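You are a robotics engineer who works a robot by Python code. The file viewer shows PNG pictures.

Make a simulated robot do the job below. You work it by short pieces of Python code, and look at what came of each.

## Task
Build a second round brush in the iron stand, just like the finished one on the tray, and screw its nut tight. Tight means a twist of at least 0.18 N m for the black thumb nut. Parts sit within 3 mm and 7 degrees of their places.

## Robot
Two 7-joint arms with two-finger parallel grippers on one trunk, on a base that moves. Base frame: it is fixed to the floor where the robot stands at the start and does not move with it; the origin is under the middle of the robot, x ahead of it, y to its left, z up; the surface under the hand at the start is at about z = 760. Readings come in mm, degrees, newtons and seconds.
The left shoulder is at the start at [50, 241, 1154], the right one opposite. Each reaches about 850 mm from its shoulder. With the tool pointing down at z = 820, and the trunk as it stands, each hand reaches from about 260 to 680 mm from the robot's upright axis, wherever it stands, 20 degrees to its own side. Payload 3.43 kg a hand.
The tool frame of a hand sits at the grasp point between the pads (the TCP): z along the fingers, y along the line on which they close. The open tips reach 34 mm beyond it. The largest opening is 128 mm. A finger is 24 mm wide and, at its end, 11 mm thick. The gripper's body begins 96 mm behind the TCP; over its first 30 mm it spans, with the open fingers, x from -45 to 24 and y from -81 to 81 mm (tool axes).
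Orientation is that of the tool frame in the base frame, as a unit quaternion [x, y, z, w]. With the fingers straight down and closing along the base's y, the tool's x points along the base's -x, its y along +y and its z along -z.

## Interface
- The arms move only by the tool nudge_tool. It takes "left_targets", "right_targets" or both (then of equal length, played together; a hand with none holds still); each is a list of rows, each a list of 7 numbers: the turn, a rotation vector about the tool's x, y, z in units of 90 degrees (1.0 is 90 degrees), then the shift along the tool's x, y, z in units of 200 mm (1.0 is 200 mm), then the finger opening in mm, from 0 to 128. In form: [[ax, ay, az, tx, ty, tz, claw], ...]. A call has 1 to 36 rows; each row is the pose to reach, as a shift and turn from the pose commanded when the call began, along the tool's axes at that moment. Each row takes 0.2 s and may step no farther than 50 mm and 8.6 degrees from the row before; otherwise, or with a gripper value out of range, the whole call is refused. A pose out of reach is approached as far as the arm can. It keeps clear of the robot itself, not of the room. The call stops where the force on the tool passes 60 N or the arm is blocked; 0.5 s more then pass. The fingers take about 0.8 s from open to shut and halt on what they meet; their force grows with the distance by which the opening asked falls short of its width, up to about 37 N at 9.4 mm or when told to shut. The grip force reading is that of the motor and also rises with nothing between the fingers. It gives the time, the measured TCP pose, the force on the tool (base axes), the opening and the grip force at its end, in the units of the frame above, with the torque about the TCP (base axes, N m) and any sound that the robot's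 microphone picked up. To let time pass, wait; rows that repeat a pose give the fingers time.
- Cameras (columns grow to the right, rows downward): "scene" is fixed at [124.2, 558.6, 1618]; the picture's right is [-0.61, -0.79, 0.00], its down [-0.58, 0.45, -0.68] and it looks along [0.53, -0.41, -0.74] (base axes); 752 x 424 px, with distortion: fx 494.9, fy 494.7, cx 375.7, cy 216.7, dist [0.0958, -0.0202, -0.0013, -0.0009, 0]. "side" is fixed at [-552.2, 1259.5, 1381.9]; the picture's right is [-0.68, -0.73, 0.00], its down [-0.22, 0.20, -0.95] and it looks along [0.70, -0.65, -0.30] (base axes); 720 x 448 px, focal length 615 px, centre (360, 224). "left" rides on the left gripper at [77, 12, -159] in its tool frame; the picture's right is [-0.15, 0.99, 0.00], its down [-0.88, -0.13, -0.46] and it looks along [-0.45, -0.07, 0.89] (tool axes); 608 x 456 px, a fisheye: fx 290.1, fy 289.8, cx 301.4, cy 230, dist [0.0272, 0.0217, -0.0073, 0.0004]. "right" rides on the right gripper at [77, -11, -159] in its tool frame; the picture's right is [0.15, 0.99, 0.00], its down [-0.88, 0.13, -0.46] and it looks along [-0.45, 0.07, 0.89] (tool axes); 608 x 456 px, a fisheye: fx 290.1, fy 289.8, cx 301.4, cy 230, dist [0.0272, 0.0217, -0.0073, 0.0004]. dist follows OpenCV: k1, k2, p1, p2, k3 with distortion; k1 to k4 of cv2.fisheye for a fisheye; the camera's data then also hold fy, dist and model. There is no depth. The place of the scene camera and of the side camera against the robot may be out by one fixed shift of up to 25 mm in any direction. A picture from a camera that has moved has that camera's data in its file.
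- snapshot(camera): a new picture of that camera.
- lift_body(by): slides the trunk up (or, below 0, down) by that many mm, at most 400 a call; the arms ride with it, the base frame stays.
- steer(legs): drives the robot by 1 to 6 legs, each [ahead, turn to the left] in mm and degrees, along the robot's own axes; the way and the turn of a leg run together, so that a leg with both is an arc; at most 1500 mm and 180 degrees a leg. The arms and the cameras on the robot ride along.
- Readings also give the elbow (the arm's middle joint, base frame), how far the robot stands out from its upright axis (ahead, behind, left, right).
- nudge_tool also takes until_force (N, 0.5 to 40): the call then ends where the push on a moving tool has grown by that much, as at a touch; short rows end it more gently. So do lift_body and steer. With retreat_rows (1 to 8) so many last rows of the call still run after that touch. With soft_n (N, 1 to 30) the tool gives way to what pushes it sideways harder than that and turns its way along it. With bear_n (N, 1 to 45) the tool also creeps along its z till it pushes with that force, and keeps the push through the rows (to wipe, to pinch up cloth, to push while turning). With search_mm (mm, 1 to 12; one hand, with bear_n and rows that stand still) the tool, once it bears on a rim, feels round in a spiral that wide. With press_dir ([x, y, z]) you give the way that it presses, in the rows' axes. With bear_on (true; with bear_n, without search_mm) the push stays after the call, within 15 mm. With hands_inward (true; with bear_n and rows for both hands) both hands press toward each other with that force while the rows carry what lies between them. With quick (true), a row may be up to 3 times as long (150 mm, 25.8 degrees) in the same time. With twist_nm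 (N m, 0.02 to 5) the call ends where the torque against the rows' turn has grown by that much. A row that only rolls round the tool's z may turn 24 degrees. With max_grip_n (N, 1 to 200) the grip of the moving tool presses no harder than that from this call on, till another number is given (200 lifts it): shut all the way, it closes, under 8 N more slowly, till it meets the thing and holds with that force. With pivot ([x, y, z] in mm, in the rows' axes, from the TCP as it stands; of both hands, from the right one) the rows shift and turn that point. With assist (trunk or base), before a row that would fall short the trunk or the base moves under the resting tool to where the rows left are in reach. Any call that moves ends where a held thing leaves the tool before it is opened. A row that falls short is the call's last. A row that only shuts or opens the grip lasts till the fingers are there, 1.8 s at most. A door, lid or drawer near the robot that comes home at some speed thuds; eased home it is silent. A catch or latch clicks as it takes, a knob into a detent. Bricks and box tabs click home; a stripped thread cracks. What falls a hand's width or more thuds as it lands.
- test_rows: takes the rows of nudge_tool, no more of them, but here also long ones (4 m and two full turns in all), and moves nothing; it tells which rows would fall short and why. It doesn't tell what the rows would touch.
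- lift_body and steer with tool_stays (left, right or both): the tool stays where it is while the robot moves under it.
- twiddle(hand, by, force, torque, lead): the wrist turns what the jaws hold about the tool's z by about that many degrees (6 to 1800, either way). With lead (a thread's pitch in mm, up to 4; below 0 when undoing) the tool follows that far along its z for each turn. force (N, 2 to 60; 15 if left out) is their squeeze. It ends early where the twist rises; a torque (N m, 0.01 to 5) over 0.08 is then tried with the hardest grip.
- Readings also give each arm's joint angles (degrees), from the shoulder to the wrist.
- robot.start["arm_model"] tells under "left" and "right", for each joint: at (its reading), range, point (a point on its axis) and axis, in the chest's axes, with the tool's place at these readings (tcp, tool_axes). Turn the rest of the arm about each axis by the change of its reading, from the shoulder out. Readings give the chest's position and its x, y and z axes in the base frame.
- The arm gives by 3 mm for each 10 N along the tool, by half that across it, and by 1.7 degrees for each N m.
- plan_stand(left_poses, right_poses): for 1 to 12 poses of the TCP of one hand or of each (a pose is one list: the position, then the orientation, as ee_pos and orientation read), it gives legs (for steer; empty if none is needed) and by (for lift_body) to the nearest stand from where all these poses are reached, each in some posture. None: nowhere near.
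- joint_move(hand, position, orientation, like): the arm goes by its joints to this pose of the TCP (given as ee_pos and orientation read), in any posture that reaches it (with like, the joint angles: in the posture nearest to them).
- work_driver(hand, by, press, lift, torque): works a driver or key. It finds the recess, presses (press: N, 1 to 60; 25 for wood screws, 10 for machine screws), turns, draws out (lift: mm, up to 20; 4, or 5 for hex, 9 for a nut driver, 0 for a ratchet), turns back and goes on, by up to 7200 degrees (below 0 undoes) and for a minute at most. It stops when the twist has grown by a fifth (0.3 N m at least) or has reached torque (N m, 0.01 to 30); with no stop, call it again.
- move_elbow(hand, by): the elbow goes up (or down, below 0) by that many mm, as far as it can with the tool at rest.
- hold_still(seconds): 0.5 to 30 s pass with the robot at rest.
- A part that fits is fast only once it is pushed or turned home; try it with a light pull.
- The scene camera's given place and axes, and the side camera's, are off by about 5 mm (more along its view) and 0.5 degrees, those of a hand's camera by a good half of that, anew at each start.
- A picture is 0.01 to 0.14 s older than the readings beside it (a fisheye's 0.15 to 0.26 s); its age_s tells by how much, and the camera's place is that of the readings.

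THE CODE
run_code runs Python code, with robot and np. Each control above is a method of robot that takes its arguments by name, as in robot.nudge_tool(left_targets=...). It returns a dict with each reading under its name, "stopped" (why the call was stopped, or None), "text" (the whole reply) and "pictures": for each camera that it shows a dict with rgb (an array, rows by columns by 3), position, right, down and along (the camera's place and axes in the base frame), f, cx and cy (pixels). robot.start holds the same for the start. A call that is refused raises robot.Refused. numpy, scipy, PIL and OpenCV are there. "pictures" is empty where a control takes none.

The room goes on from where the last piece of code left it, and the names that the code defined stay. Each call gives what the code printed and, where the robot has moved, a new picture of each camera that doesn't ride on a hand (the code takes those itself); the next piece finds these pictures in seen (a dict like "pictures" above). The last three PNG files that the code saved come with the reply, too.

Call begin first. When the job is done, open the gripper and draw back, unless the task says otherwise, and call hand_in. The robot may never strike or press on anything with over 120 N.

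Request:
begin()

```text
The code runs in /workdir/runs/start0.
t: 0.0
left_ee_pos: [372.7, 235.4, 1067.9]
left_orientation: [-0.001, 1.0, 0.0, 0.001]
left_force: [-0.2, 0.9, -0.2]
left_ft_torque: [0.01, 0.0, -0.03]
left_width: 127.8
left_grip_force: 0.0
left_joint angles: [-33.5, 131.1, 51.2, 116.4, 123.9, -83.3, 53.2]
left_elbow: [183.2, 462.8, 1327.6]
right_ee_pos: [360.7, -93.9, 1065.2]
right_orientation: [0.001, 1.0, 0.0, 0.0]
right_force: [0.3, 0.2, -0.6]
right_ft_torque: [-0.03, 0.02, -0.01]
right_width: 127.7
right_grip_force: 0.1
right_joint angles: [103.9, 30.4, -77.2, 112.0, -71.0, 103.3, -94.6]
right_elbow: [318.0, -380.9, 1226.0]
trunk travel left (down, up): [-325.0, 76.0]
robot x, y, heading: [1.2, 0.3, -0.2]
stands out: [420.0, 280.0, 536.0, 443.0]
chest position: [-0.8, 0.2, 1153.9]
chest axes: [[1.0, 0.0, 0.0], [0.0, 1.0, 0.0], [0.0, 0.0, 1.0]]
at 0 s; pictures: scene, side
```

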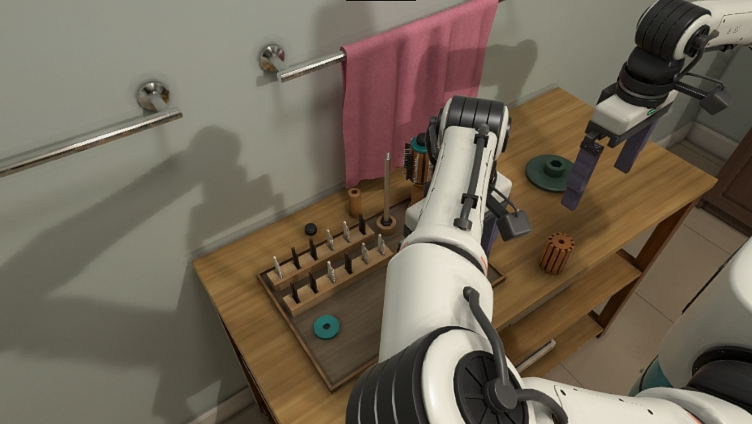

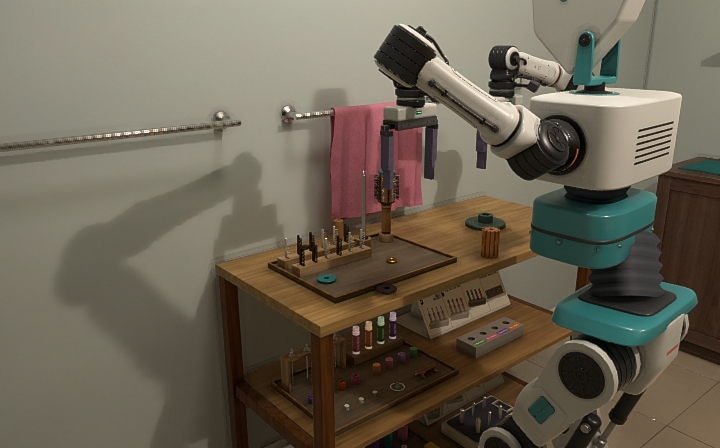

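```python
from PIL import Image
import json
print(robot.start.keys())
print(robot.start['arm_model'])
for c in ['left','right']:
    r=robot.snapshot(camera=c)
    print(r['text'])
    p=r['pictures'][c]
    print({k:v for k,v in p.items() if k!='rgb'})
    Image.fromarray(p['rgb']).resize((1216,912),Image.LANCZOS).save(c+'.png')
p=robot.start['pictures']['scene']
Image.fromarray(p['rgb']).crop((230,100,630,410)).resize((1600,1240),Image.LANCZOS).save('sc.png')
```

```text
dict_keys(['stopped', 'text', 't', 'left_ee_pos', 'left_orientation', 'left_force', 'left_ft_torque', 'left_width', 'left_grip_force', 'left_joint angles', 'left_elbow', 'right_ee_pos', 'right_orientation', 'right_force', 'right_ft_torque', 'right_width', 'right_grip_force', 'right_joint angles', 'right_elbow', 'trunk travel left (down, up)', 'robot x, y, heading', 'stands out', 'chest position', 'chest axes', 'pictures', 'arm_model'])
{'left': {'at': [-33.54, 131.11, 51.16, 116.43, 123.9, -83.29, 53.18], 'range': [[-66.0, 170.0], [-23.0, 147.0], [-147.0, 147.0], [2.0, 144.0], [-164.0, 164.0], [-115.0, 115.0], [-172.0, 172.0]], 'point': [[50.0, 176.7, 0.0], [50.0, 241.1, 0.0], [83.8, 311.2, 51.0], [179.5, 464.5, 172.7], [250.9, 397.2, 172.7], [372.6, 235.2, 149.0], [372.7, 235.2, 94.0]], 'axis': [[0.0, -1.0, 0.0], [0.8335, 0.0, -0.5525], [-0.3633, -0.7534, -0.5481], [0.3882, 0.4123, -0.8242], [-0.5968, 0.7939, 0.1161], [-0.7994, -0.6008, -0.0004], [-0.0008, 0.0004, 1.0]], 'slides': [False, False, False, False, False, False, False], 'tcp': [372.8, 235.1, -87.0], 'tool_axes': [[-1.0, -0.0019, -0.0008], [-0.0019, 1.0, -0.0004], [0.0008, -0.0004, -1.0]]}, 'right': {'at': [103.9, 30.37, -77.23, 112.01, -71.0, 103.26, -94.64], 'range': [[-66.0, 170.0], [-23.0, 147.0], [-147.0, 147.0], [2.0, 144.0], [-164.0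, 164.0], [-115.0, 115.0], [-172.0, 172.0]], 'point': [[50.0, -176.8, 0.0], [50.0, -241.2, 0.0], [127.9, -288.2, 19.3], [318.1, -381.0, 70.9], [344.6, -291.0, 99.4], [361.1, -93.2, 146.6], [361.1, -93.1, 91.6]], 'axis': [[0.0, -1.0, 0.0], [0.2402, 0.0, -0.9707], [0.8375, -0.5056, 0.2073], [-0.3427, -0.1907, 0.9199], [0.0806, 0.9696, 0.231], [-0.9966, 0.0829, -0.0001], [0.0003, 0.0016, -1.0]], 'slides': [False, False, False, False, False, False, False], 'tcp': [361.1, -92.9, -89.4], 'tool_axes': [[-1.0, 0.0021, -0.0003], [0.0021, 1.0, 0.0016], [0.0003, 0.0016, -1.0]]}}
taken
{'position': array([ 295.3,  246.7, 1224.7]), 'right': array([ 1.445e-01,  9.895e-01, -9.000e-04]), 'down': array([ 0.8804, -0.1281,  0.4566]), 'along': array([ 0.4516, -0.0668, -0.8896]), 'f': 290.1, 'cx': 301.4, 'cy': 230.0, 'fy': 289.8, 'dist': array([ 0.0272,  0.0217, -0.0073,  0.0004]), 'model': 'fisheye', 'age_s': 0.178}
taken
{'position': array([ 285.1, -104.6, 1222. ]), 'right': array([-0.1448,  0.9894,  0.0021]), 'down': array([0.8802, 0.1279, 0.4571]), 'along': array([ 0.452 ,  0.068 , -0.8894]), 'f': 290.1, 'cx': 301.4, 'cy': 230.0, 'fy': 289.8, 'dist': array([ 0.0272,  0.0217, -0.0073,  0.0004]), 'model': 'fisheye', 'age_s': 0.215}
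at 0 s; pictures: left.png, right.png, sc.png
```

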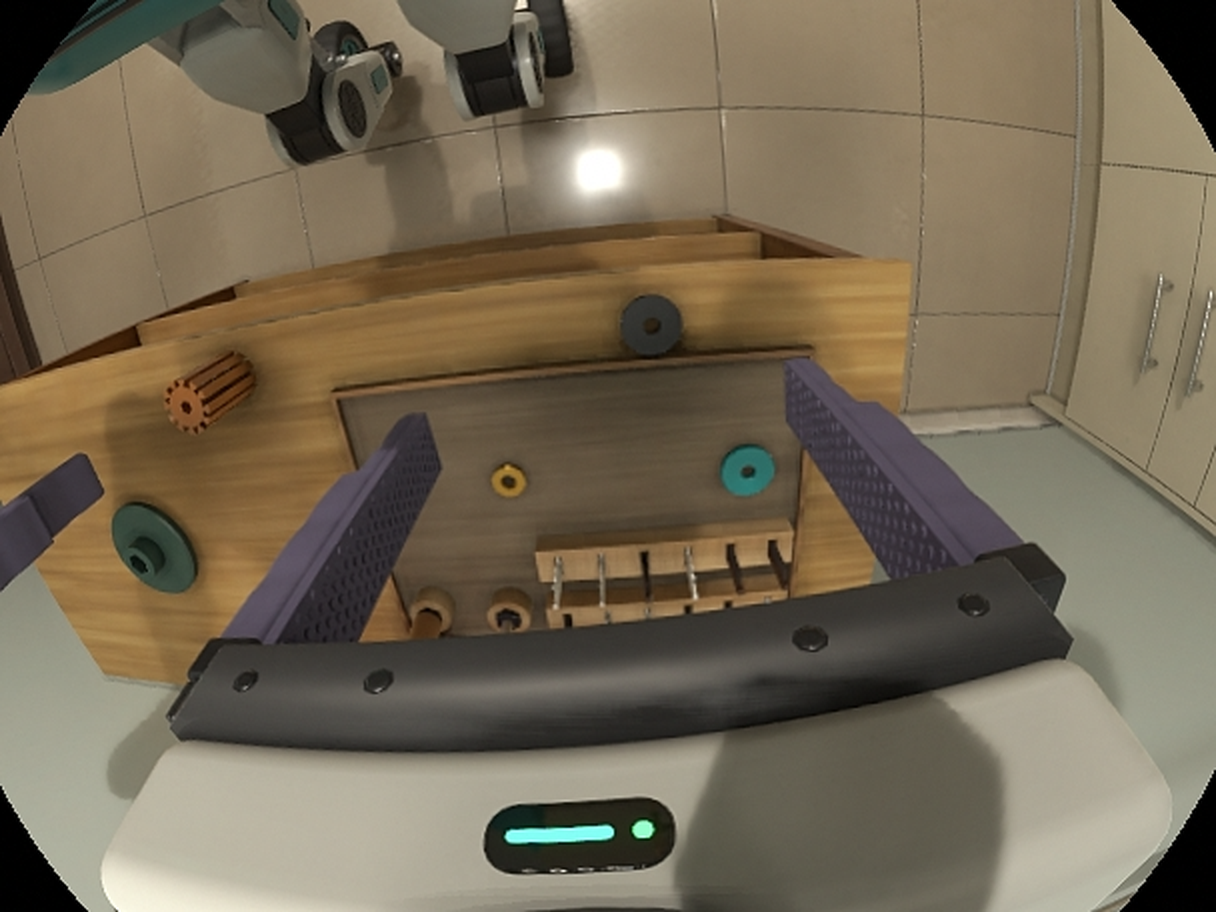

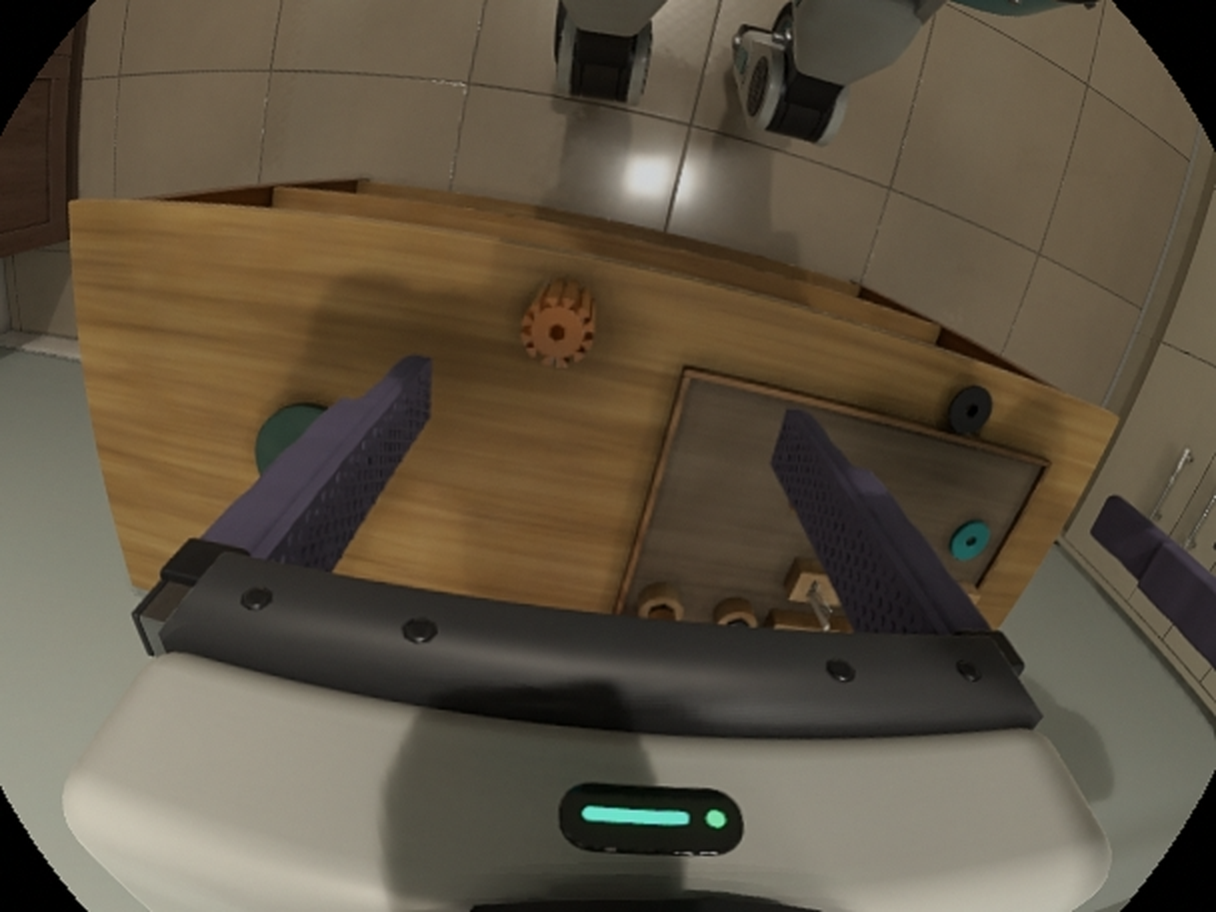

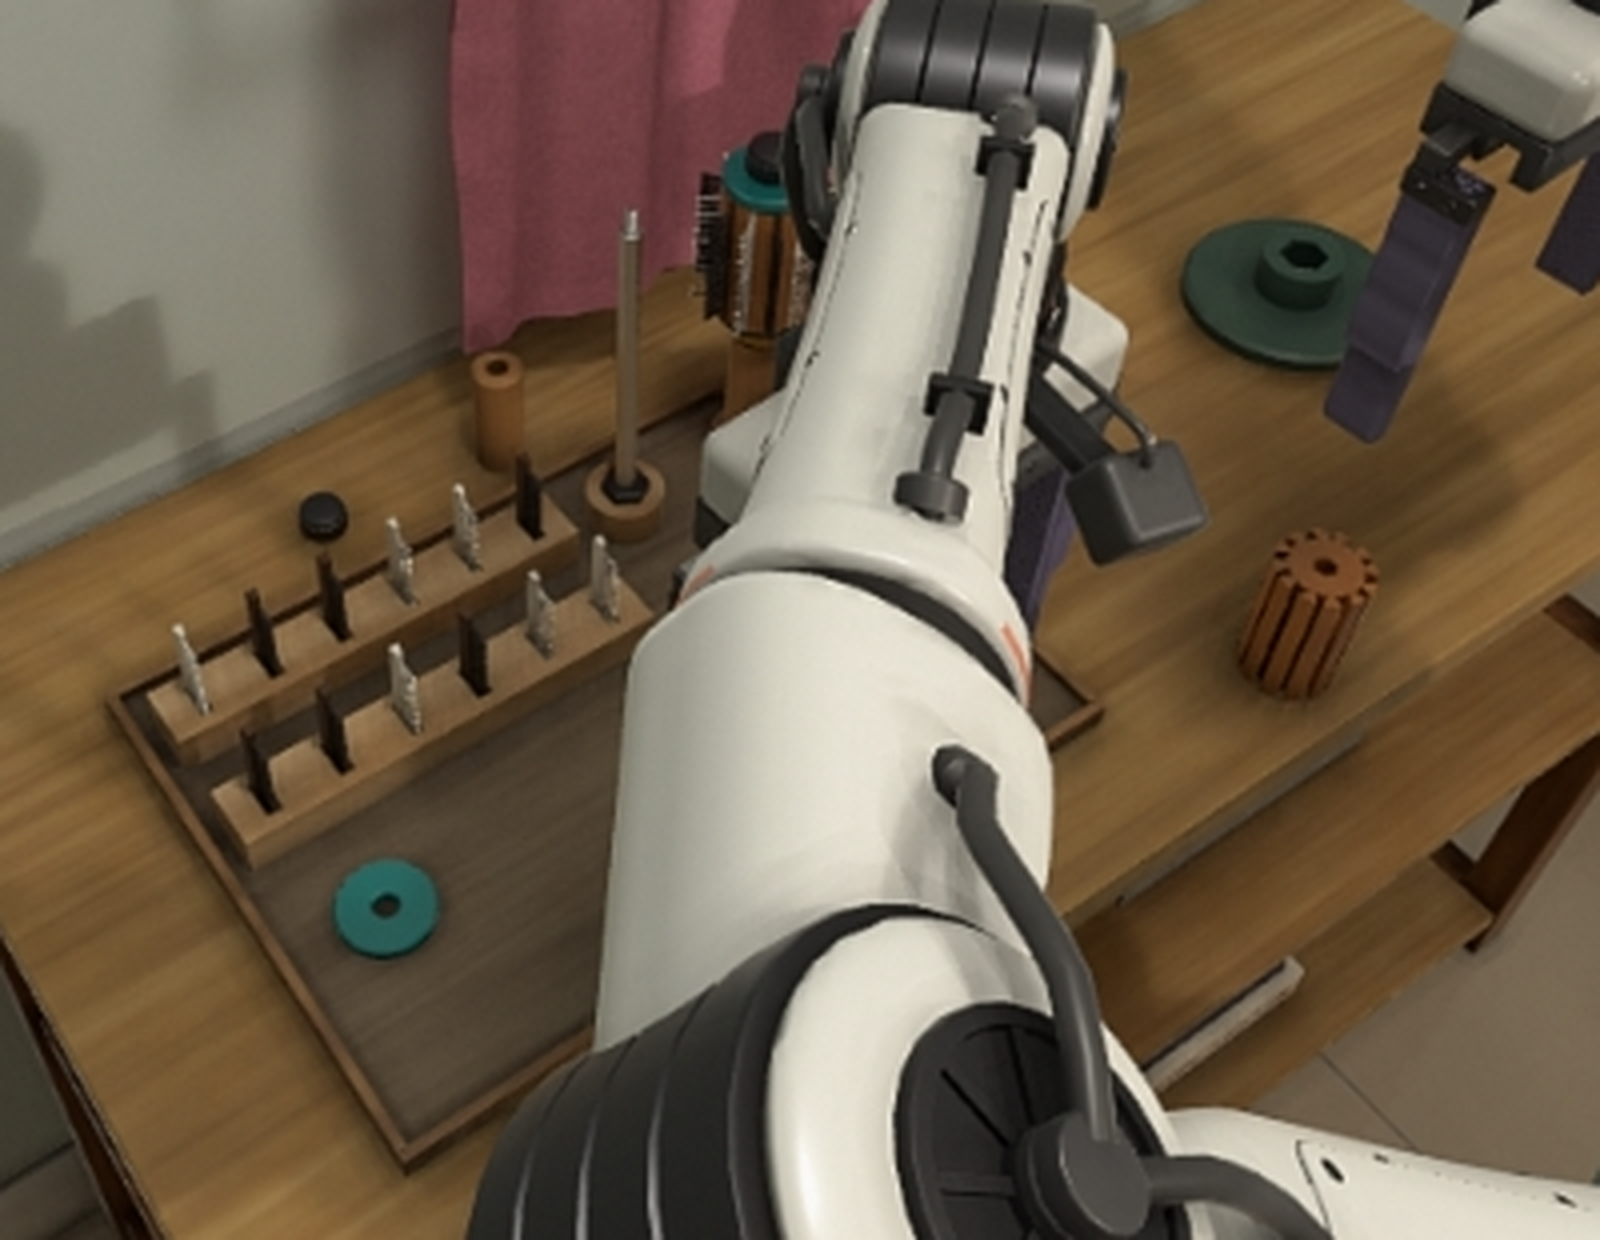

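```python
import cv2, time
from scipy.spatial.transform import Rotation as Rot, Slerp
from PIL import ImageDraw
S=dict(robot.start)
def upd(r):
    for k,v in r.items():
        if k not in('pictures',): S[k]=v
    return r
def pose(h):
    return np.array(S[h+'_ee_pos'],float), Rot.from_quat(S[h+'_orientation'])
def proj(p,P):
    P=np.atleast_2d(np.array(P,float))-p['position']
    x=P@p['right'];y=P@p['down'];z=P@p['along']
    d=p.get('dist',None);fy=p.get('fy',p['f'])
    if p.get('model')=='fisheye':
        r=np.hypot(x,y);th=np.arctan2(r,z)
        td=th*(1+d[0]*th**2+d[1]*th**4+d[2]*th**6+d[3]*th**8)
        s=td/np.maximum(r,1e-9)
        return np.c_[p['cx']+p['f']*x*s,p['cy']+fy*y*s]
    a=x/z;b=y/z
    if d is not None:
        r2=a*a+b*b;k=1+d[0]*r2+d[1]*r2**2+d[4]*r2**3
        a,b=a*k+2*d[2]*a*b+d[3]*(r2+2*a*a),b*k+d[2]*(r2+2*b*b)+2*d[3]*a*b
    return np.c_[p['cx']+p['f']*a,p['cy']+fy*b]
def ray(p,u,v):
    fy=p.get('fy',p['f']);a=(u-p['cx'])/p['f'];b=(v-p['cy'])/fy;d=p.get('dist',None)
    if p.get('model')=='fisheye':
        td=np.hypot(a,b);th=td
        for i in range(20): th=td/(1+d[0]*th**2+d[1]*th**4+d[2]*th**6+d[3]*th**8)
        s=np.sin(th)/max(td,1e-9);w=np.array([a*s,b*s,np.cos(th)])
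    else:
        if d is not None:
            a,b=cv2.undistortPoints(np.array([[[a,b]]],float),np.eye(3),np.array(d,float))[0,0]
        w=np.array([a,b,1.])
    w=w[0]*p['right']+w[1]*p['down']+w[2]*p['along']
    return w/np.linalg.norm(w)
def onz(p,u,v,z):
    w=ray(p,u,v);return p['position']+w*(z-p['position'][2])/w[2]
def tri(*obs):
    A=np.zeros((3,3));b=np.zeros(3)
    for p,u,v in obs:
        w=ray(p,u,v);M=np.eye(3)-np.outer(w,w);A+=M;b+=M@p['position']
    X=np.linalg.solve(A,b)
    return X,[np.round(proj(p,X)[0]-[u,v],1) for p,u,v in obs]
def crop(p,box,s,name,marks=None,gamma=1.0,grid=0):
    a=p['rgb']
    if gamma!=1: a=(255*(a/255.)**gamma).astype(np.uint8)
    im=Image.fromarray(a).crop(box).resize((int((box[2]-box[0])*s),int((box[3]-box[1])*s)),Image.BICUBIC)
    d=ImageDraw.Draw(im)
    if marks is not None:
        for u,v in marks:
            x=(u+.5-box[0])*s;y=(v+.5-box[1])*s
            d.ellipse((x-1.5,y-1.5,x+1.5,y+1.5),fill=(255,0,0))
    if grid:
        for u in range(-(-box[0]//grid)*grid,box[2],grid):
            x=(u+.5-box[0])*s;d.line((x,0,x,8),fill=(255,255,0));d.text((x+2,8),str(u),fill=(255,255,0))
        for v in range(-(-box[1]//grid)*grid,box[3],grid):
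            y=(v+.5-box[1])*s;d.line((0,y,8,y),fill=(255,255,0));d.text((10,y-4),str(v),fill=(255,255,0))
    if name: im.save(name)
    return im
np.set_printoptions(precision=2,suppress=True,linewidth=150)
sc0=robot.start['pictures']['scene'];sd0=robot.start['pictures']['side']
L0=robot.snapshot(camera='left')['pictures']['left'];R0=robot.snapshot(camera='right')['pictures']['right']
crop(sd0,(260,150,520,310),6,'sd.png',grid=20,gamma=0.8)
print('barrel top',tri((L0,186/2,407/2),(R0,557/2,332/2),(sc0,230+1325/4,100+567/4)))
print('teal',tri((L0,748/2,470/2),(R0,970/2,541/2),(sc0,230+386/4,100+905/4)))
print('grey',tri((L0,652/2,325/2),(R0,971/2,410/2)))
print('stand',tri((L0,141/2,563/2),(sc0,230+1303/4,100+255/4)))
print('rodtop',tri((sd0,364,171),(sc0,230+630/4,100+212/4)))
print('rodbase',onz(sc0,230+626/4,100+490/4,785))
print('handle',onz(sc0,230+500/4,100+455/4,760))
print('nut',onz(sc0,230+322/4,100+515/4,770))
print('ferrule',onz(L0,254,240,770))
```

```text
barrel top (array([ 391.37, -119.15,  847.46]), [array([-1.4,  1.9]), array([-0.1,  4.3]), array([2.1, 4. ])])
teal (array([555.62, 337.72, 778.07]), [array([-0.9,  2.6]), array([0.1, 1.9]), array([1.5, 4.3])])
grey (array([411.1 , 269.04, 770.95]), [array([-0. , -0.1]), array([-0. ,  0.1])])
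stand (array([ 620.44, -440.89,  724.69]), [array([0.9, 1.5]), array([1.7, 1. ])])
rodtop (array([ 678.73,   98.66, 1008.8 ]), [array([-0.3, -0. ]), array([0.4, 0.1])])
rodbase [697.11  82.82 785.  ]
handle [781.6  109.97 760.  ]
nut [798.31 222.27 770.  ]
ferrule [533.92 124.73 770.  ]
at 0 s; pictures: sd.png
```

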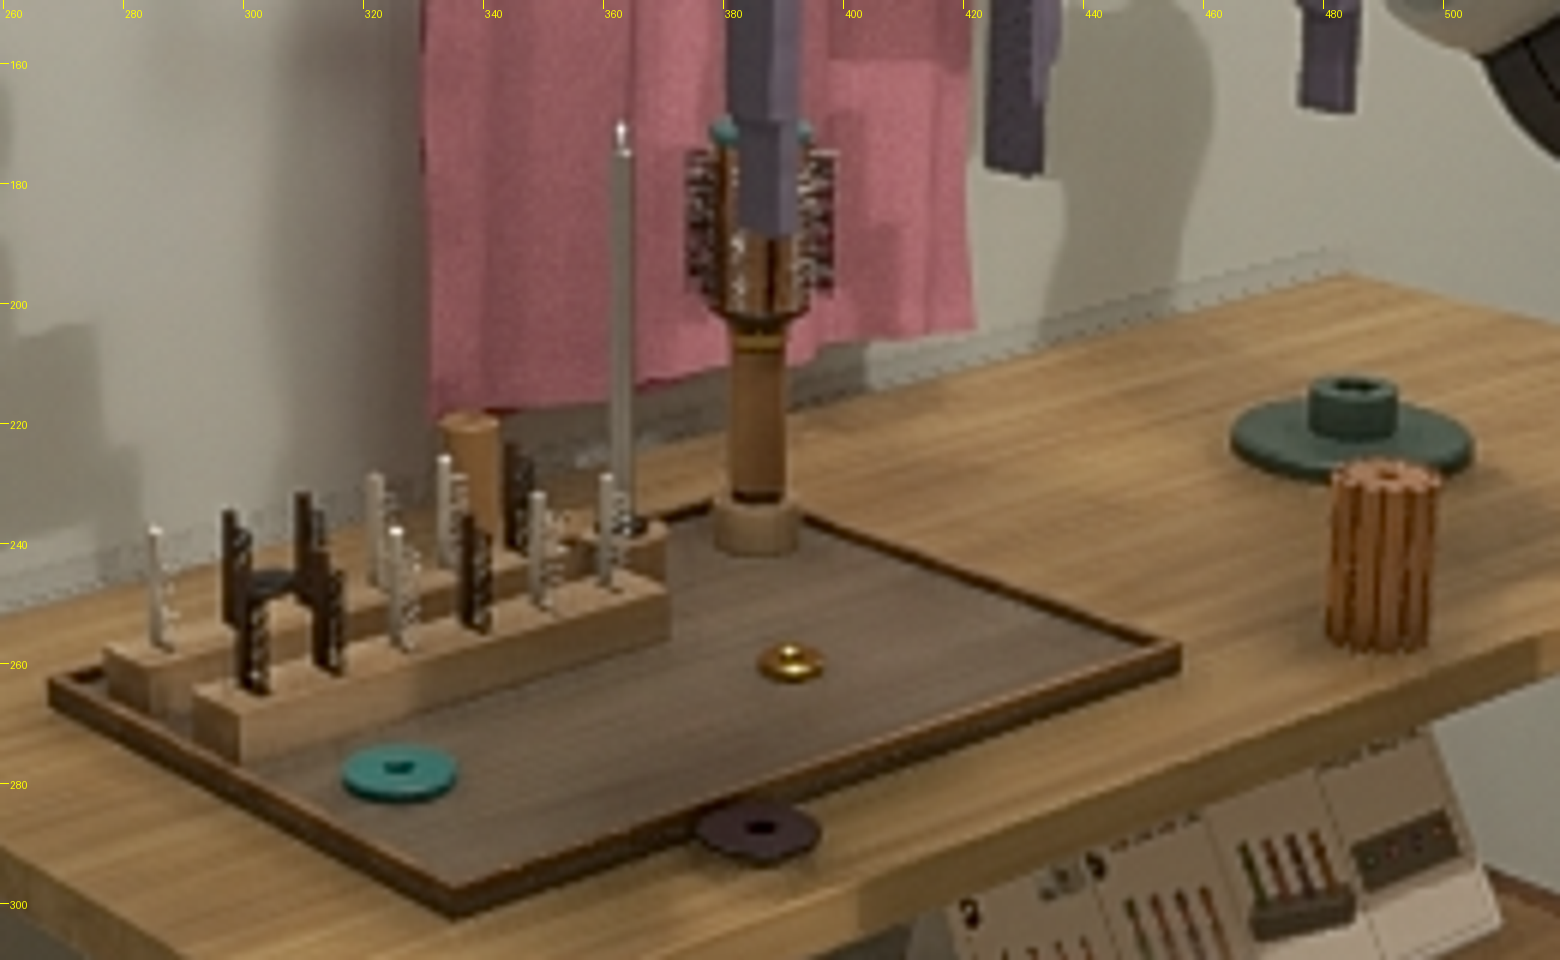

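```python
print('rail end',tri((sc0,280,76),(sd0,284,118)))
print('rail mount',tri((sc0,272,58),(sd0,288,113)))
print('rail2 end',tri((sc0,181,116),(sd0,241,123)))
print('table back left',tri((sc0,193,261),(sd0,216,266)))
print('table back right',tri((sc0,558,87),(sd0,485,195)))
print('table corners',onz(L0,455,131,760),onz(R0,36,101,760),onz(sc0,716,181,760))
print('stand',tri((sd0,485,213.5),(sc0,230+1303/4,100+255/4)), onz(L0,141/2,563/2,795))
print('towel bottom',tri((sc0,346,188),(sd0,331,219)))
def mkrows(h,wps,step=25,astep=6,w0=None):
    # wps: list of (pos,rot,width)
    p0,r0=pose(h);rows=[];pa,ra=p0,r0
    for p,r,w in wps:
        p=np.array(p,float);dv=(ra.inv()*r).as_rotvec()
        n=max(1,int(np.ceil(max(np.linalg.norm(p-pa)/step,np.degrees(np.linalg.norm(dv))/astep))))
        for i in range(1,n+1):
            pi=pa+(p-pa)*i/n;ri=ra*Rot.from_rotvec(dv*i/n)
            rows.append(list((r0.inv()*ri).as_rotvec()/(np.pi/2))+list(r0.inv().apply(pi-p0)/200)+[float(w)])
        pa,ra=p,r
    return rows
W={'left':128,'right':128}
def brief(h):
    p,r=pose(h)
    print(h,'pos',p,'z',r.apply([0,0,1]),'x',r.apply([1,0,0]),'F',S[h+'_force'],'T',S[h+'_ft_torque'],'w',S[h+'_width'],'g',S[h+'_grip_force'],'J',np.round(S[h+'_joint angles']),'stop',S.get('stopped'))
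def extra(r):
    keys=set(robot.start.keys())
    for l in r['text'].split('\n'):
        if l.split(':')[0] not in keys and l.strip(): print('  >>',l)
def go(h,p=None,r=None,w=None,step=25,astep=6,quiet=False,**kw):
    p0,r0=pose(h)
    if p is None:p=p0
    if r is None:r=r0
    if w is None:w=W[h]
    W[h]=w
    for it in range(5):
        rows=mkrows(h,[(p,r,w)],step,astep)
        res=upd(robot.nudge_tool(**{h+'_targets':rows[:36]},**kw))
        extra(res)
        if res['stopped'] or len(rows)<=36:break
    if not quiet: brief(h)
    return res
def test(h,wps):
    rows=mkrows(h,wps,1000,90)
    print(robot.test_rows(**{h+'_targets':rows})['text'])
def ori(yaw=0,tilt=0,flip=False):
    # fingers down, then leaned by tilt toward heading yaw; camera below/behind unless flip
    r=Rot.from_euler('z',yaw,degrees=True)*Rot.from_euler('y',-tilt,degrees=True)*Rot.from_quat([0,1,0,0])
    if flip: r=r*Rot.from_euler('z',180,degrees=True)
    return r
PIC={}
def snap(c,key=None):
    p=robot.snapshot(camera=c)['pictures'][c]
    if c in('left','right'): p['tool']=pose(c)
    if key: PIC[key]=p
    return p
def full(p,name,s=2,**k): 
    h,w=p['rgb'].shape[:2];crop(p,(0,0,w,h),s,name,grid=50,**k)
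print(ori(0,45).as_matrix())
test('right',[((520,-60,1030),ori(15,45),128)])
test('left',[((480,420,1067),ori(0,0),128)])
```

```text
rail end (array([ 840.16,  231.  , 1147.44]), [array([-9., -3.]), array([5.4, 1.9])])
rail mount (array([ 859.92,  217.46, 1162.62]), [array([-1.4, -0.6]), array([0.8, 0.4])])
rail2 end (array([ 802.93,  407.97, 1158.45]), [array([-1.8, -0.8]), array([1. , 0.6])])
table back left (array([880.97, 466.85, 763.02]), [array([-0.6, -0.1]), array([0.4, 0.2])])
table back right (array([ 808.57, -662.58,  777.41]), [array([ 1.8, -0.2]), array([-1.2,  0.3])])
table corners [380.86 498.67 760.  ] [ 313.56 -623.97  760.  ] [ 330.94 -644.12  760.  ]
stand (array([ 570.76, -335.94,  820.08]), [array([-0.7,  0.2]), array([ 1. , -0.1])]) [ 570.22 -344.22  795.  ]
towel bottom (array([789.21, 126.77, 849.11]), [array([-0.4, -0.1]), array([0.3, 0.1])])
[[-0.71  0.    0.71]
 [ 0.    1.    0.  ]
 [-0.71  0.   -0.71]]
every row is in reach
every row is in reach
at 0 s; pictures: scene, side
```

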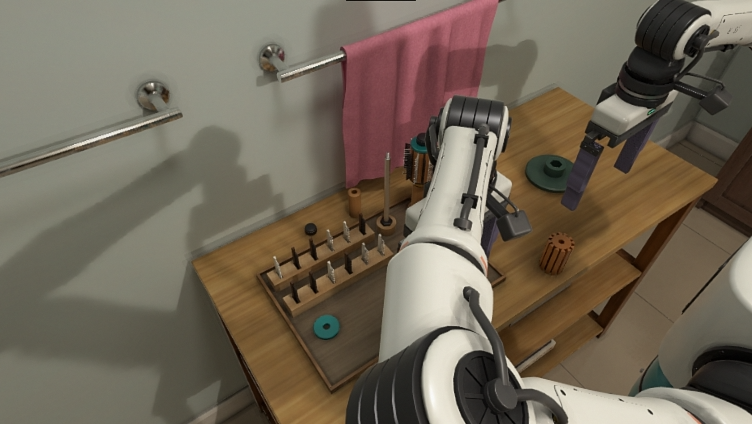

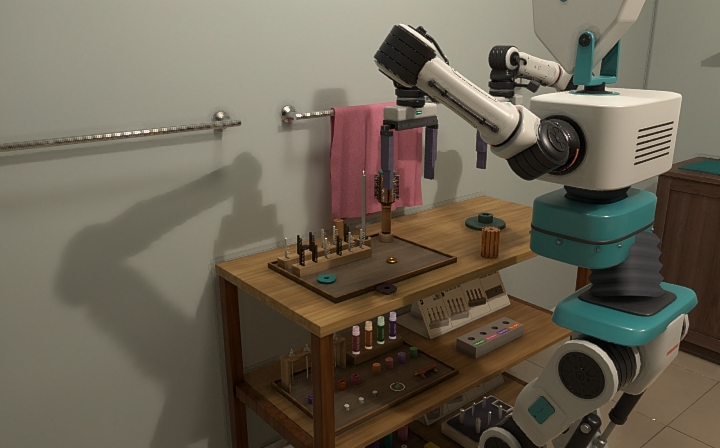

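```python
go('right',(560,-30,1050),ori(0,55))
p=snap('right','b1');full(p,'a.png')
print(p['position'],p['along'])
```

```text
>> right joints allow a turn about the tool's z of: [290.0, -120.0]
right pos [ 560.1  -28.8 1050. ] z [ 0.82 -0.   -0.58] x [-0.58  0.   -0.82] F [0.0, 0.3, 0.0] T [0.0, 0.0, 0.0] w 127.7 g 0.1 J [ 104.   19.  -99.  110. -134.   84.  -84.] stop None
[ 386.   -39.9 1076.2] [ 0.99  0.07 -0.14]
at 2 s; pictures: scene, side, a.png
```

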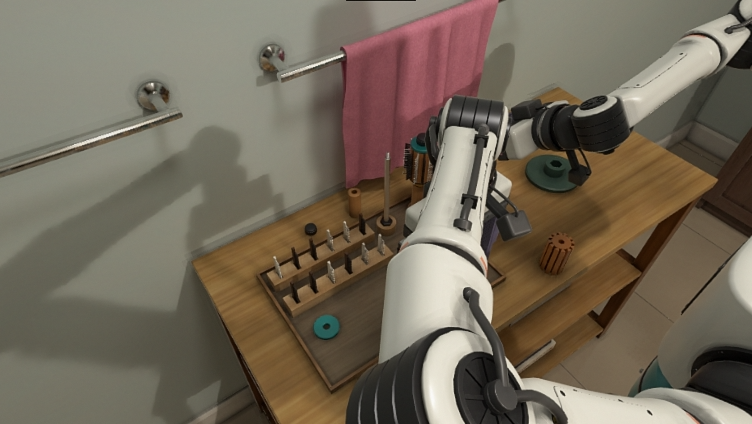

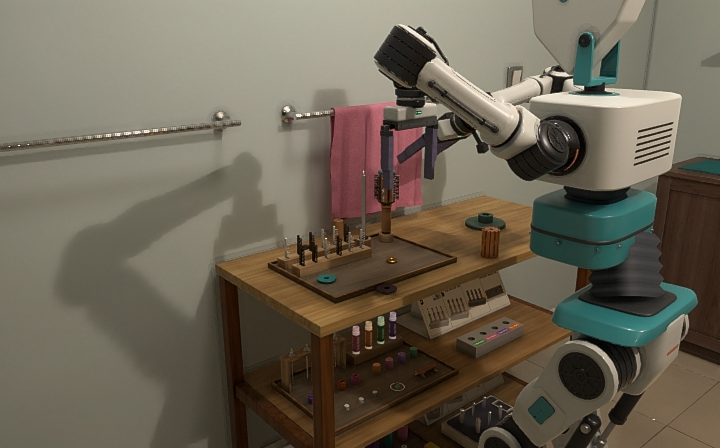

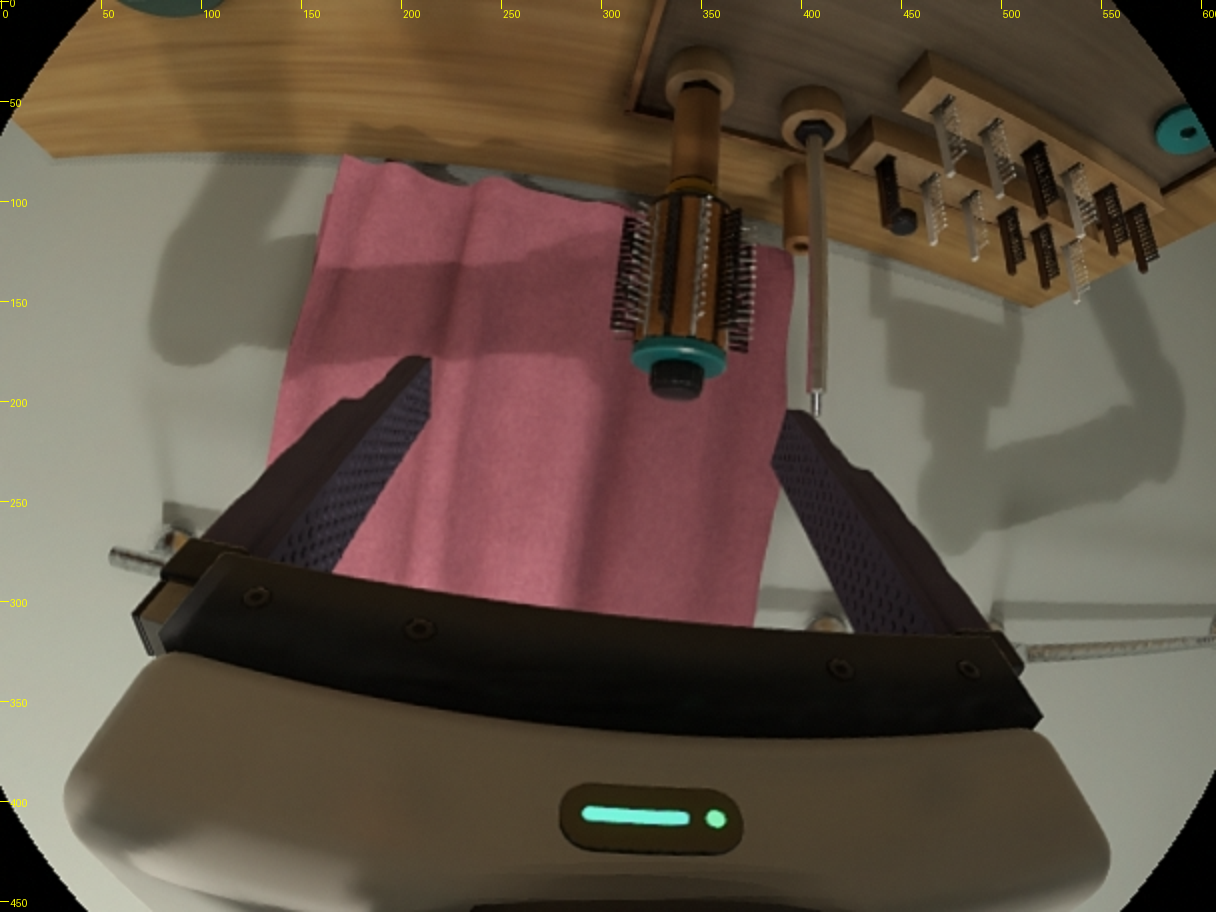

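```python
b1=PIC['b1']
print('nut top',tri((b1,338,194),(sc0,230+770/4,100+145/4)))
print('rod top',tri((b1,408,207),(sc0,230+630/4,100+212/4),(sd0,363,170)))
test('right',[((660,-20,1075),ori(0,68),128)])
go('right',(660,-20,1075),ori(0,68))
p=snap('right','b2');full(p,'a.png')
crop(p,(270,0,470,200),6,'b.png',gamma=0.7,grid=20)
print(p['position'],p['along'])
```

```text
nut top (array([682.01,   9.99, 995.04]), [array([-4.2,  4.7]), array([-0.8,  3.3])])
rod top (array([ 684.06,   94.83, 1001.28]), [array([-2.2,  8.8]), array([0.2, 0.9]), array([0.4, 3.1])])
every row is in reach
  >> right joints allow a turn about the tool's z of: [270.0, -120.0]
right pos [ 658.6  -19.3 1074.8] z [ 0.93  0.   -0.37] x [-0.37  0.   -0.93] F [0.2, 0.1, -0.3] T [0.01, -0.06, 0.03] w 127.7 g 0.0 J [ 102.   15. -104.   93. -149.   73.  -85.] stop None
[ 484.9  -32.  1060.3] [0.99 0.07 0.09]
at 4 s; pictures: scene, side, a.png, b.png
```

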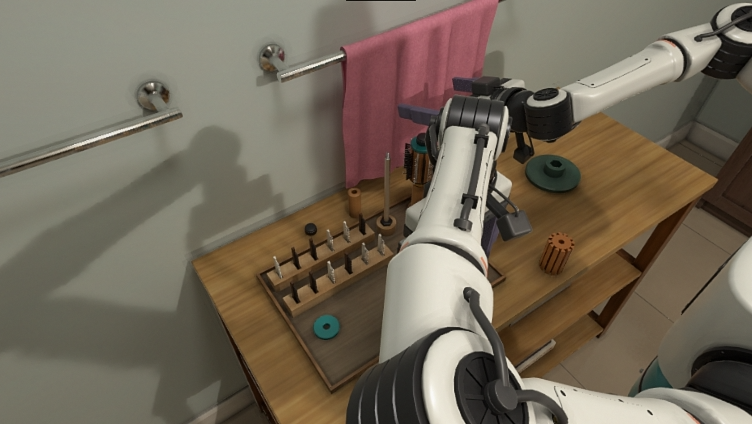

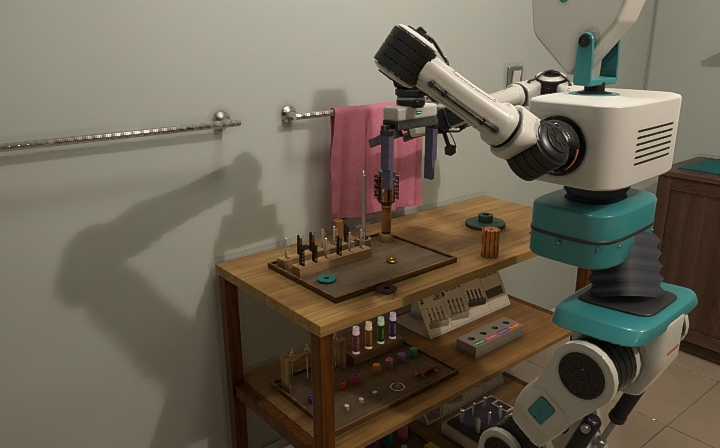

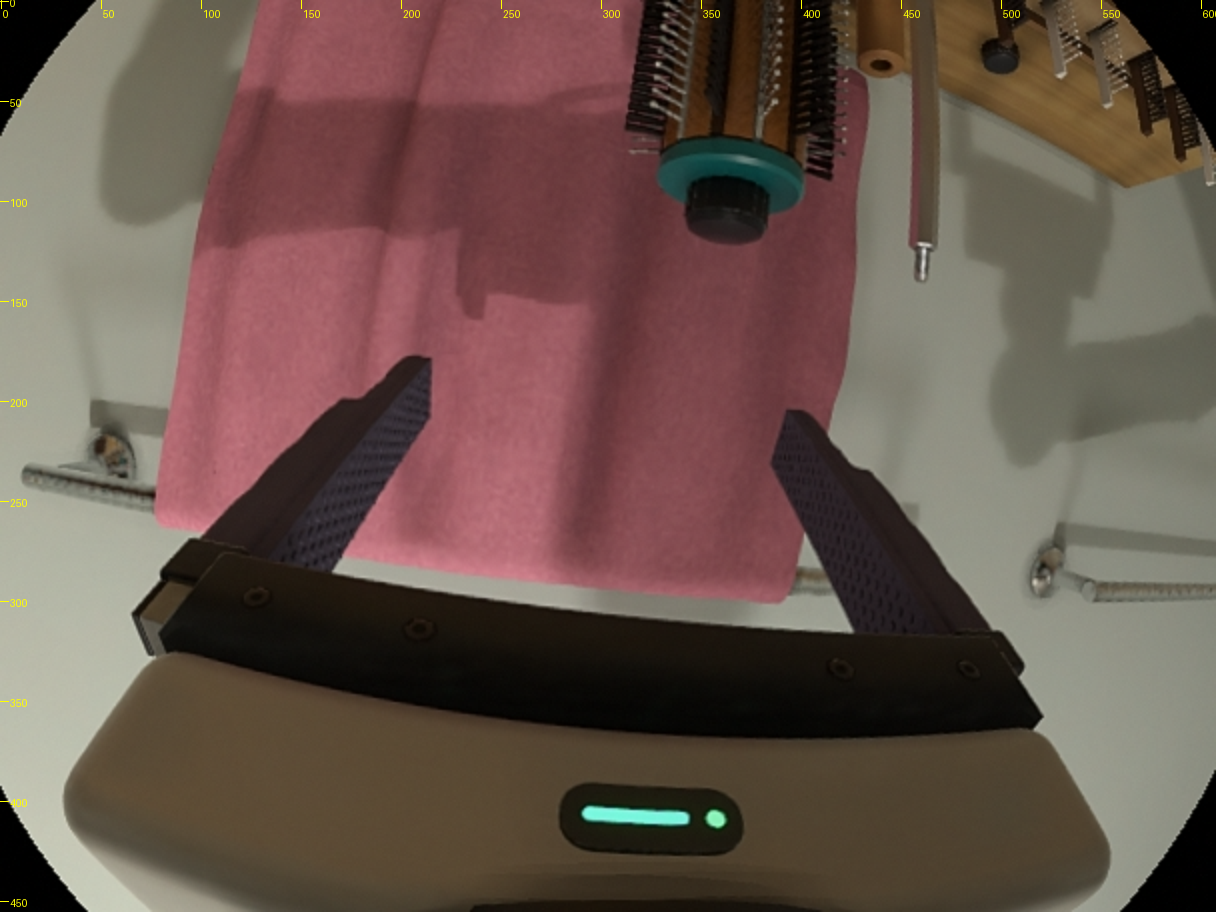

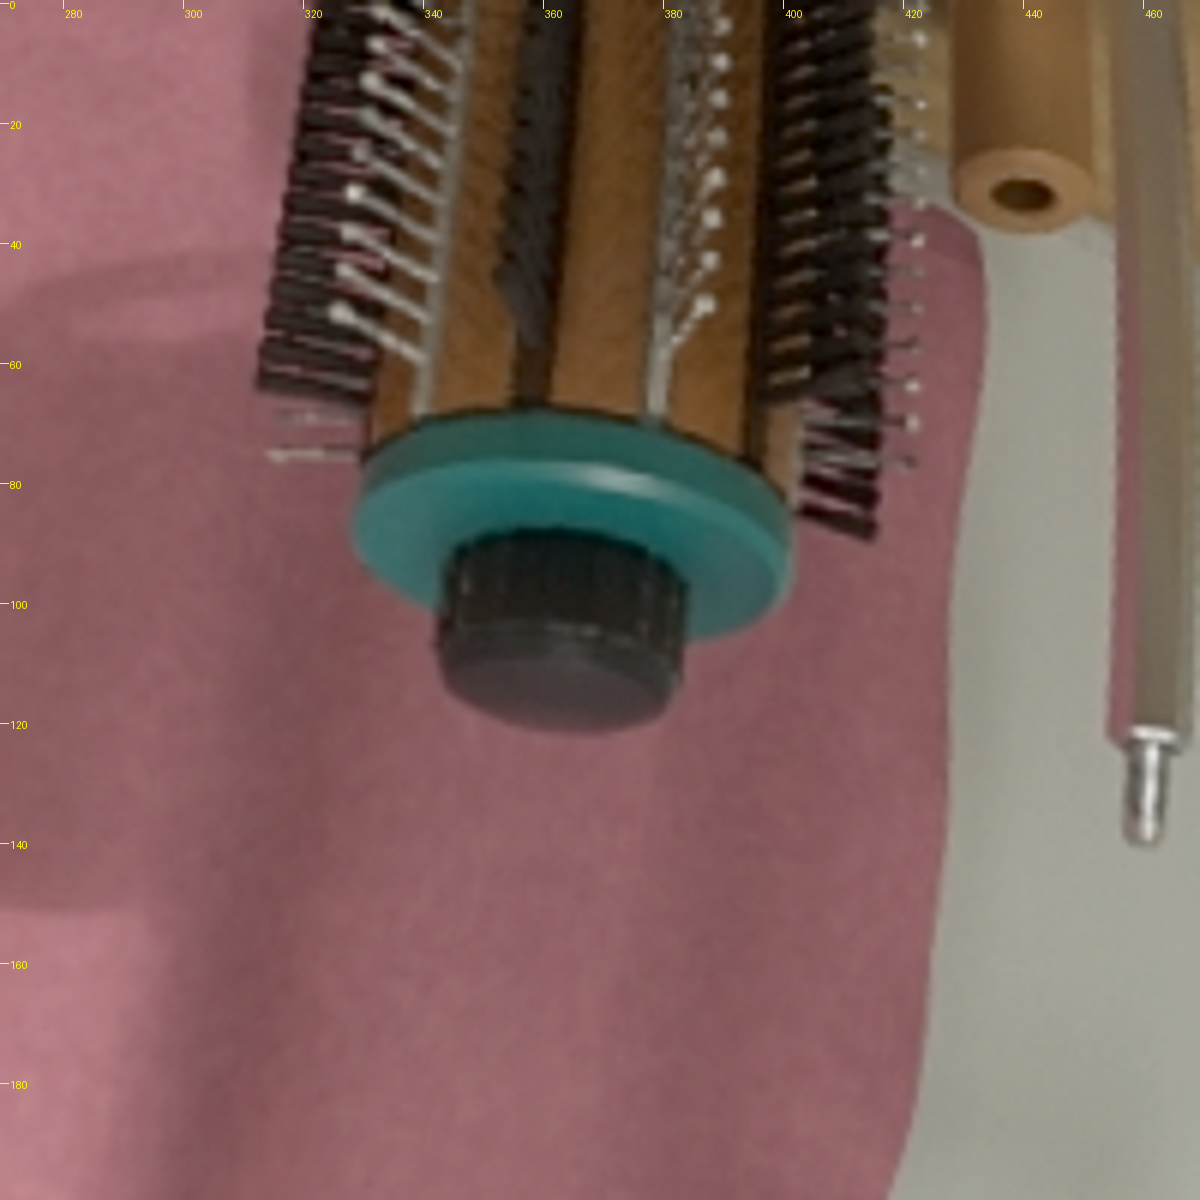

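```python
go('right',(560,-10,1050),ori(0,60))
test('right',[((585,10,905),ori(5,60),128)])
go('right',(585,10,905),ori(5,60))
p=snap('right','b3');full(p,'a.png')
crop(p,(240,70,420,330),5,'b.png',gamma=0.7,grid=20)
print(p['position'],p['along'])
```

```text
  >> right joints allow a turn about the tool's z of: [280.0, -130.0]
right pos [ 562.4  -11.8 1049.3] z [ 0.87  0.   -0.5 ] x [-0.5   0.   -0.87] F [0.0, -0.4, -0.1] T [0.03, -0.04, -0.05] w 127.7 g 0.0 J [ 103.   16. -101.  110. -141.   86.  -80.] stop None
every row is in reach
  >> right joints allow a turn about the tool's z of: [250.0, -130.0]
right pos [582.6  10.6 903.8] z [ 0.86  0.08 -0.5 ] x [-0.5  -0.04 -0.87] F [0.6, -0.5, 1.1] T [0.01, 0.02, -0.01] w 127.7 g 0.0 J [  89.   12. -113.  100. -158.   74.  -73.] stop None
[408.8 -18.4 918.7] [ 0.99  0.15 -0.06]
at 7 s; pictures: scene, side, a.png, b.png
```

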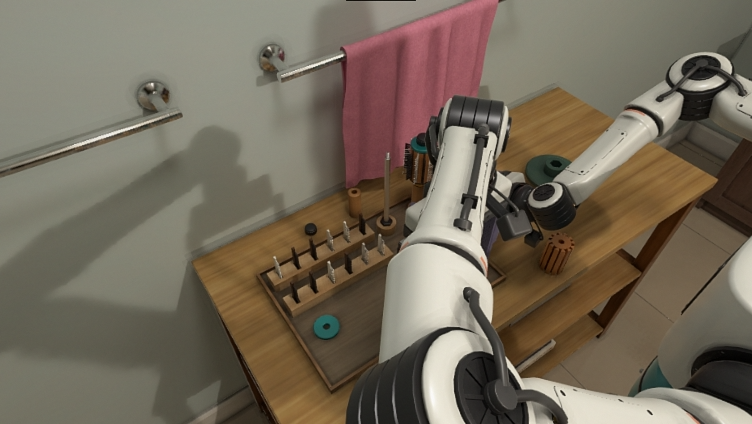

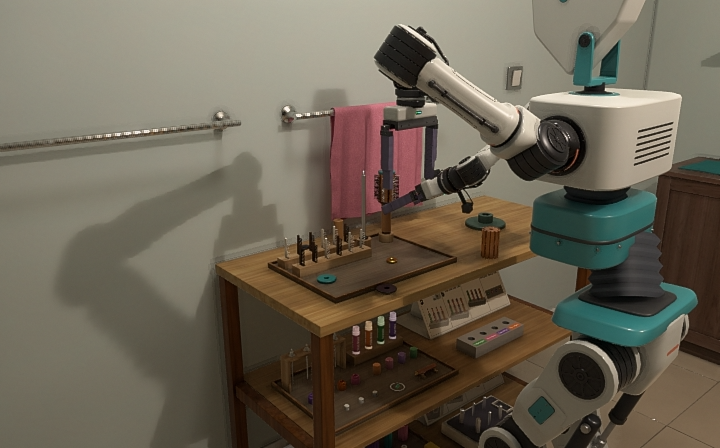

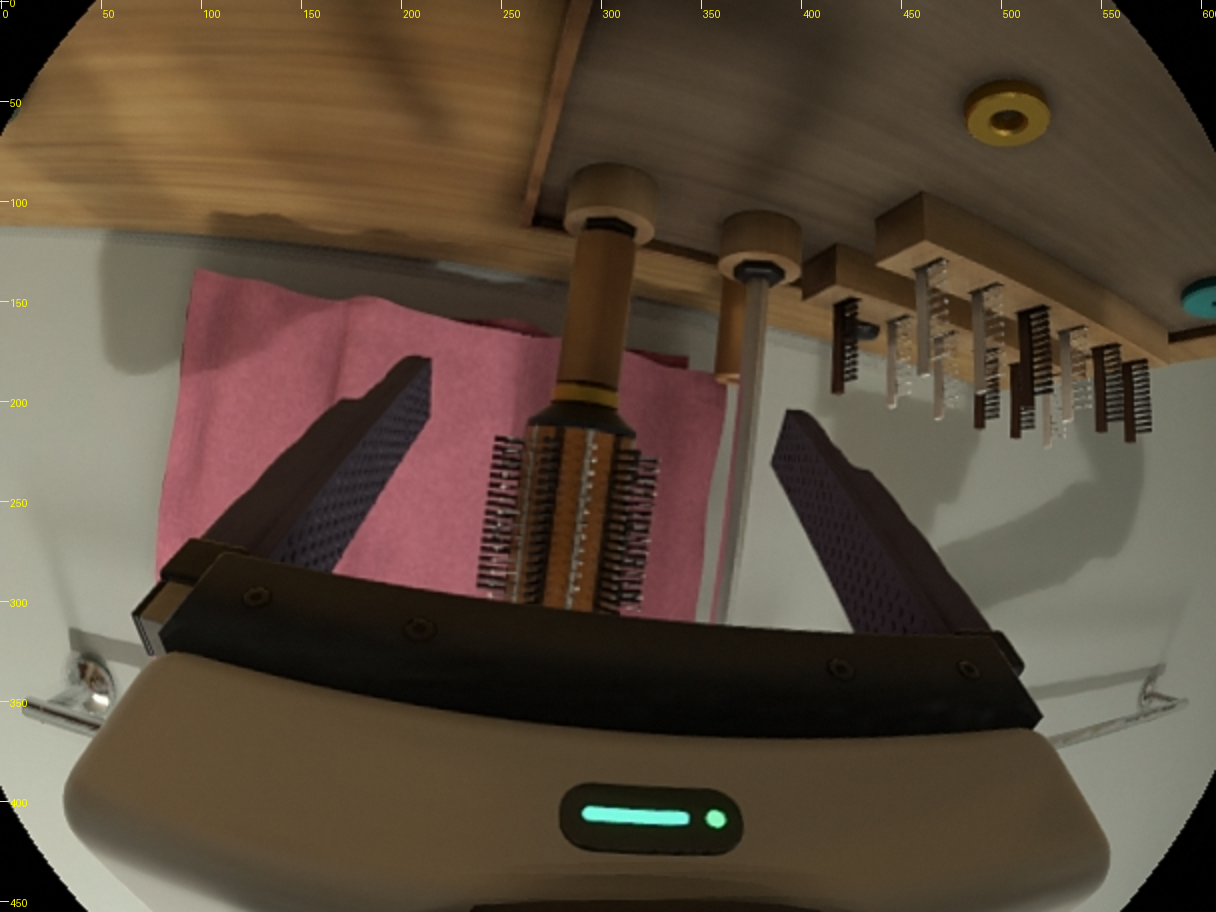

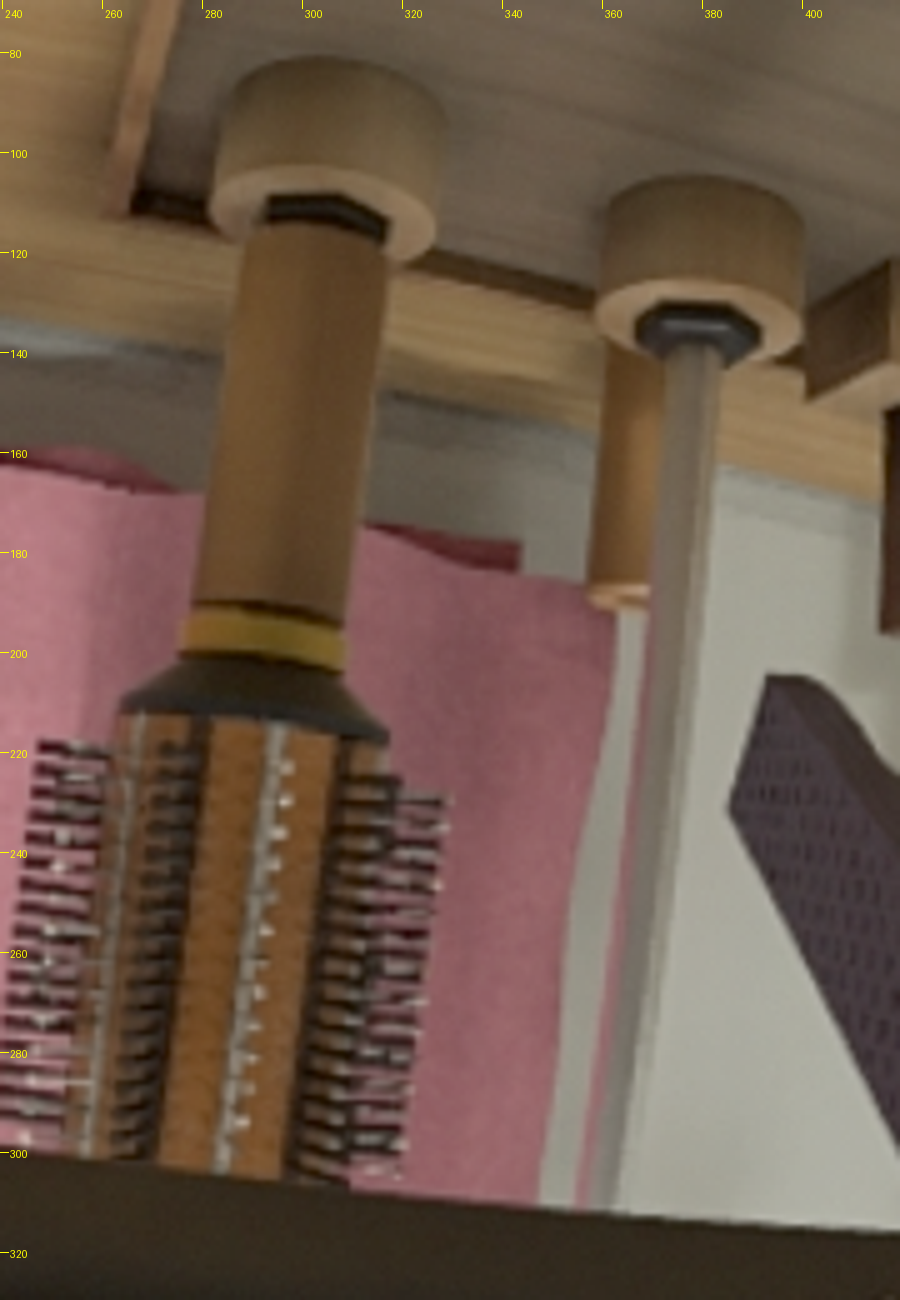

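```python
go('right',(520,-20,1000),ori(0,40),quiet=True)
go('right',(475,-110,980),ori(0,0),quiet=True)
p=snap('right','c0')
go('right',(475,-110,860),ori(0,0))
p=snap('right','c1');full(p,'a.png')
uv=proj(p,(391,-119,847))[0].astype(int)
crop(p,(uv[0]-60,uv[1]-60,uv[0]+60,uv[1]+60),8,'b.png',gamma=0.8,grid=10)
```

```text
>> right joints allow a turn about the tool's z of: [290.0, -90.0]
  >> right joints allow a turn about the tool's z of: [290.0, -50.0]
  >> right joints allow a turn about the tool's z of: [290.0, -50.0]
right pos [ 476.9 -111.2  858.3] z [ 0.   -0.01 -1.  ] x [-1.    0.01 -0.  ] F [0.7, 0.1, 0.3] T [-0.01, -0.02, -0.01] w 127.7 g 0.0 J [  88.   28.  -98.   93.  -92.   81. -115.] stop None
at 12 s; pictures: scene, side, a.png, b.png
```

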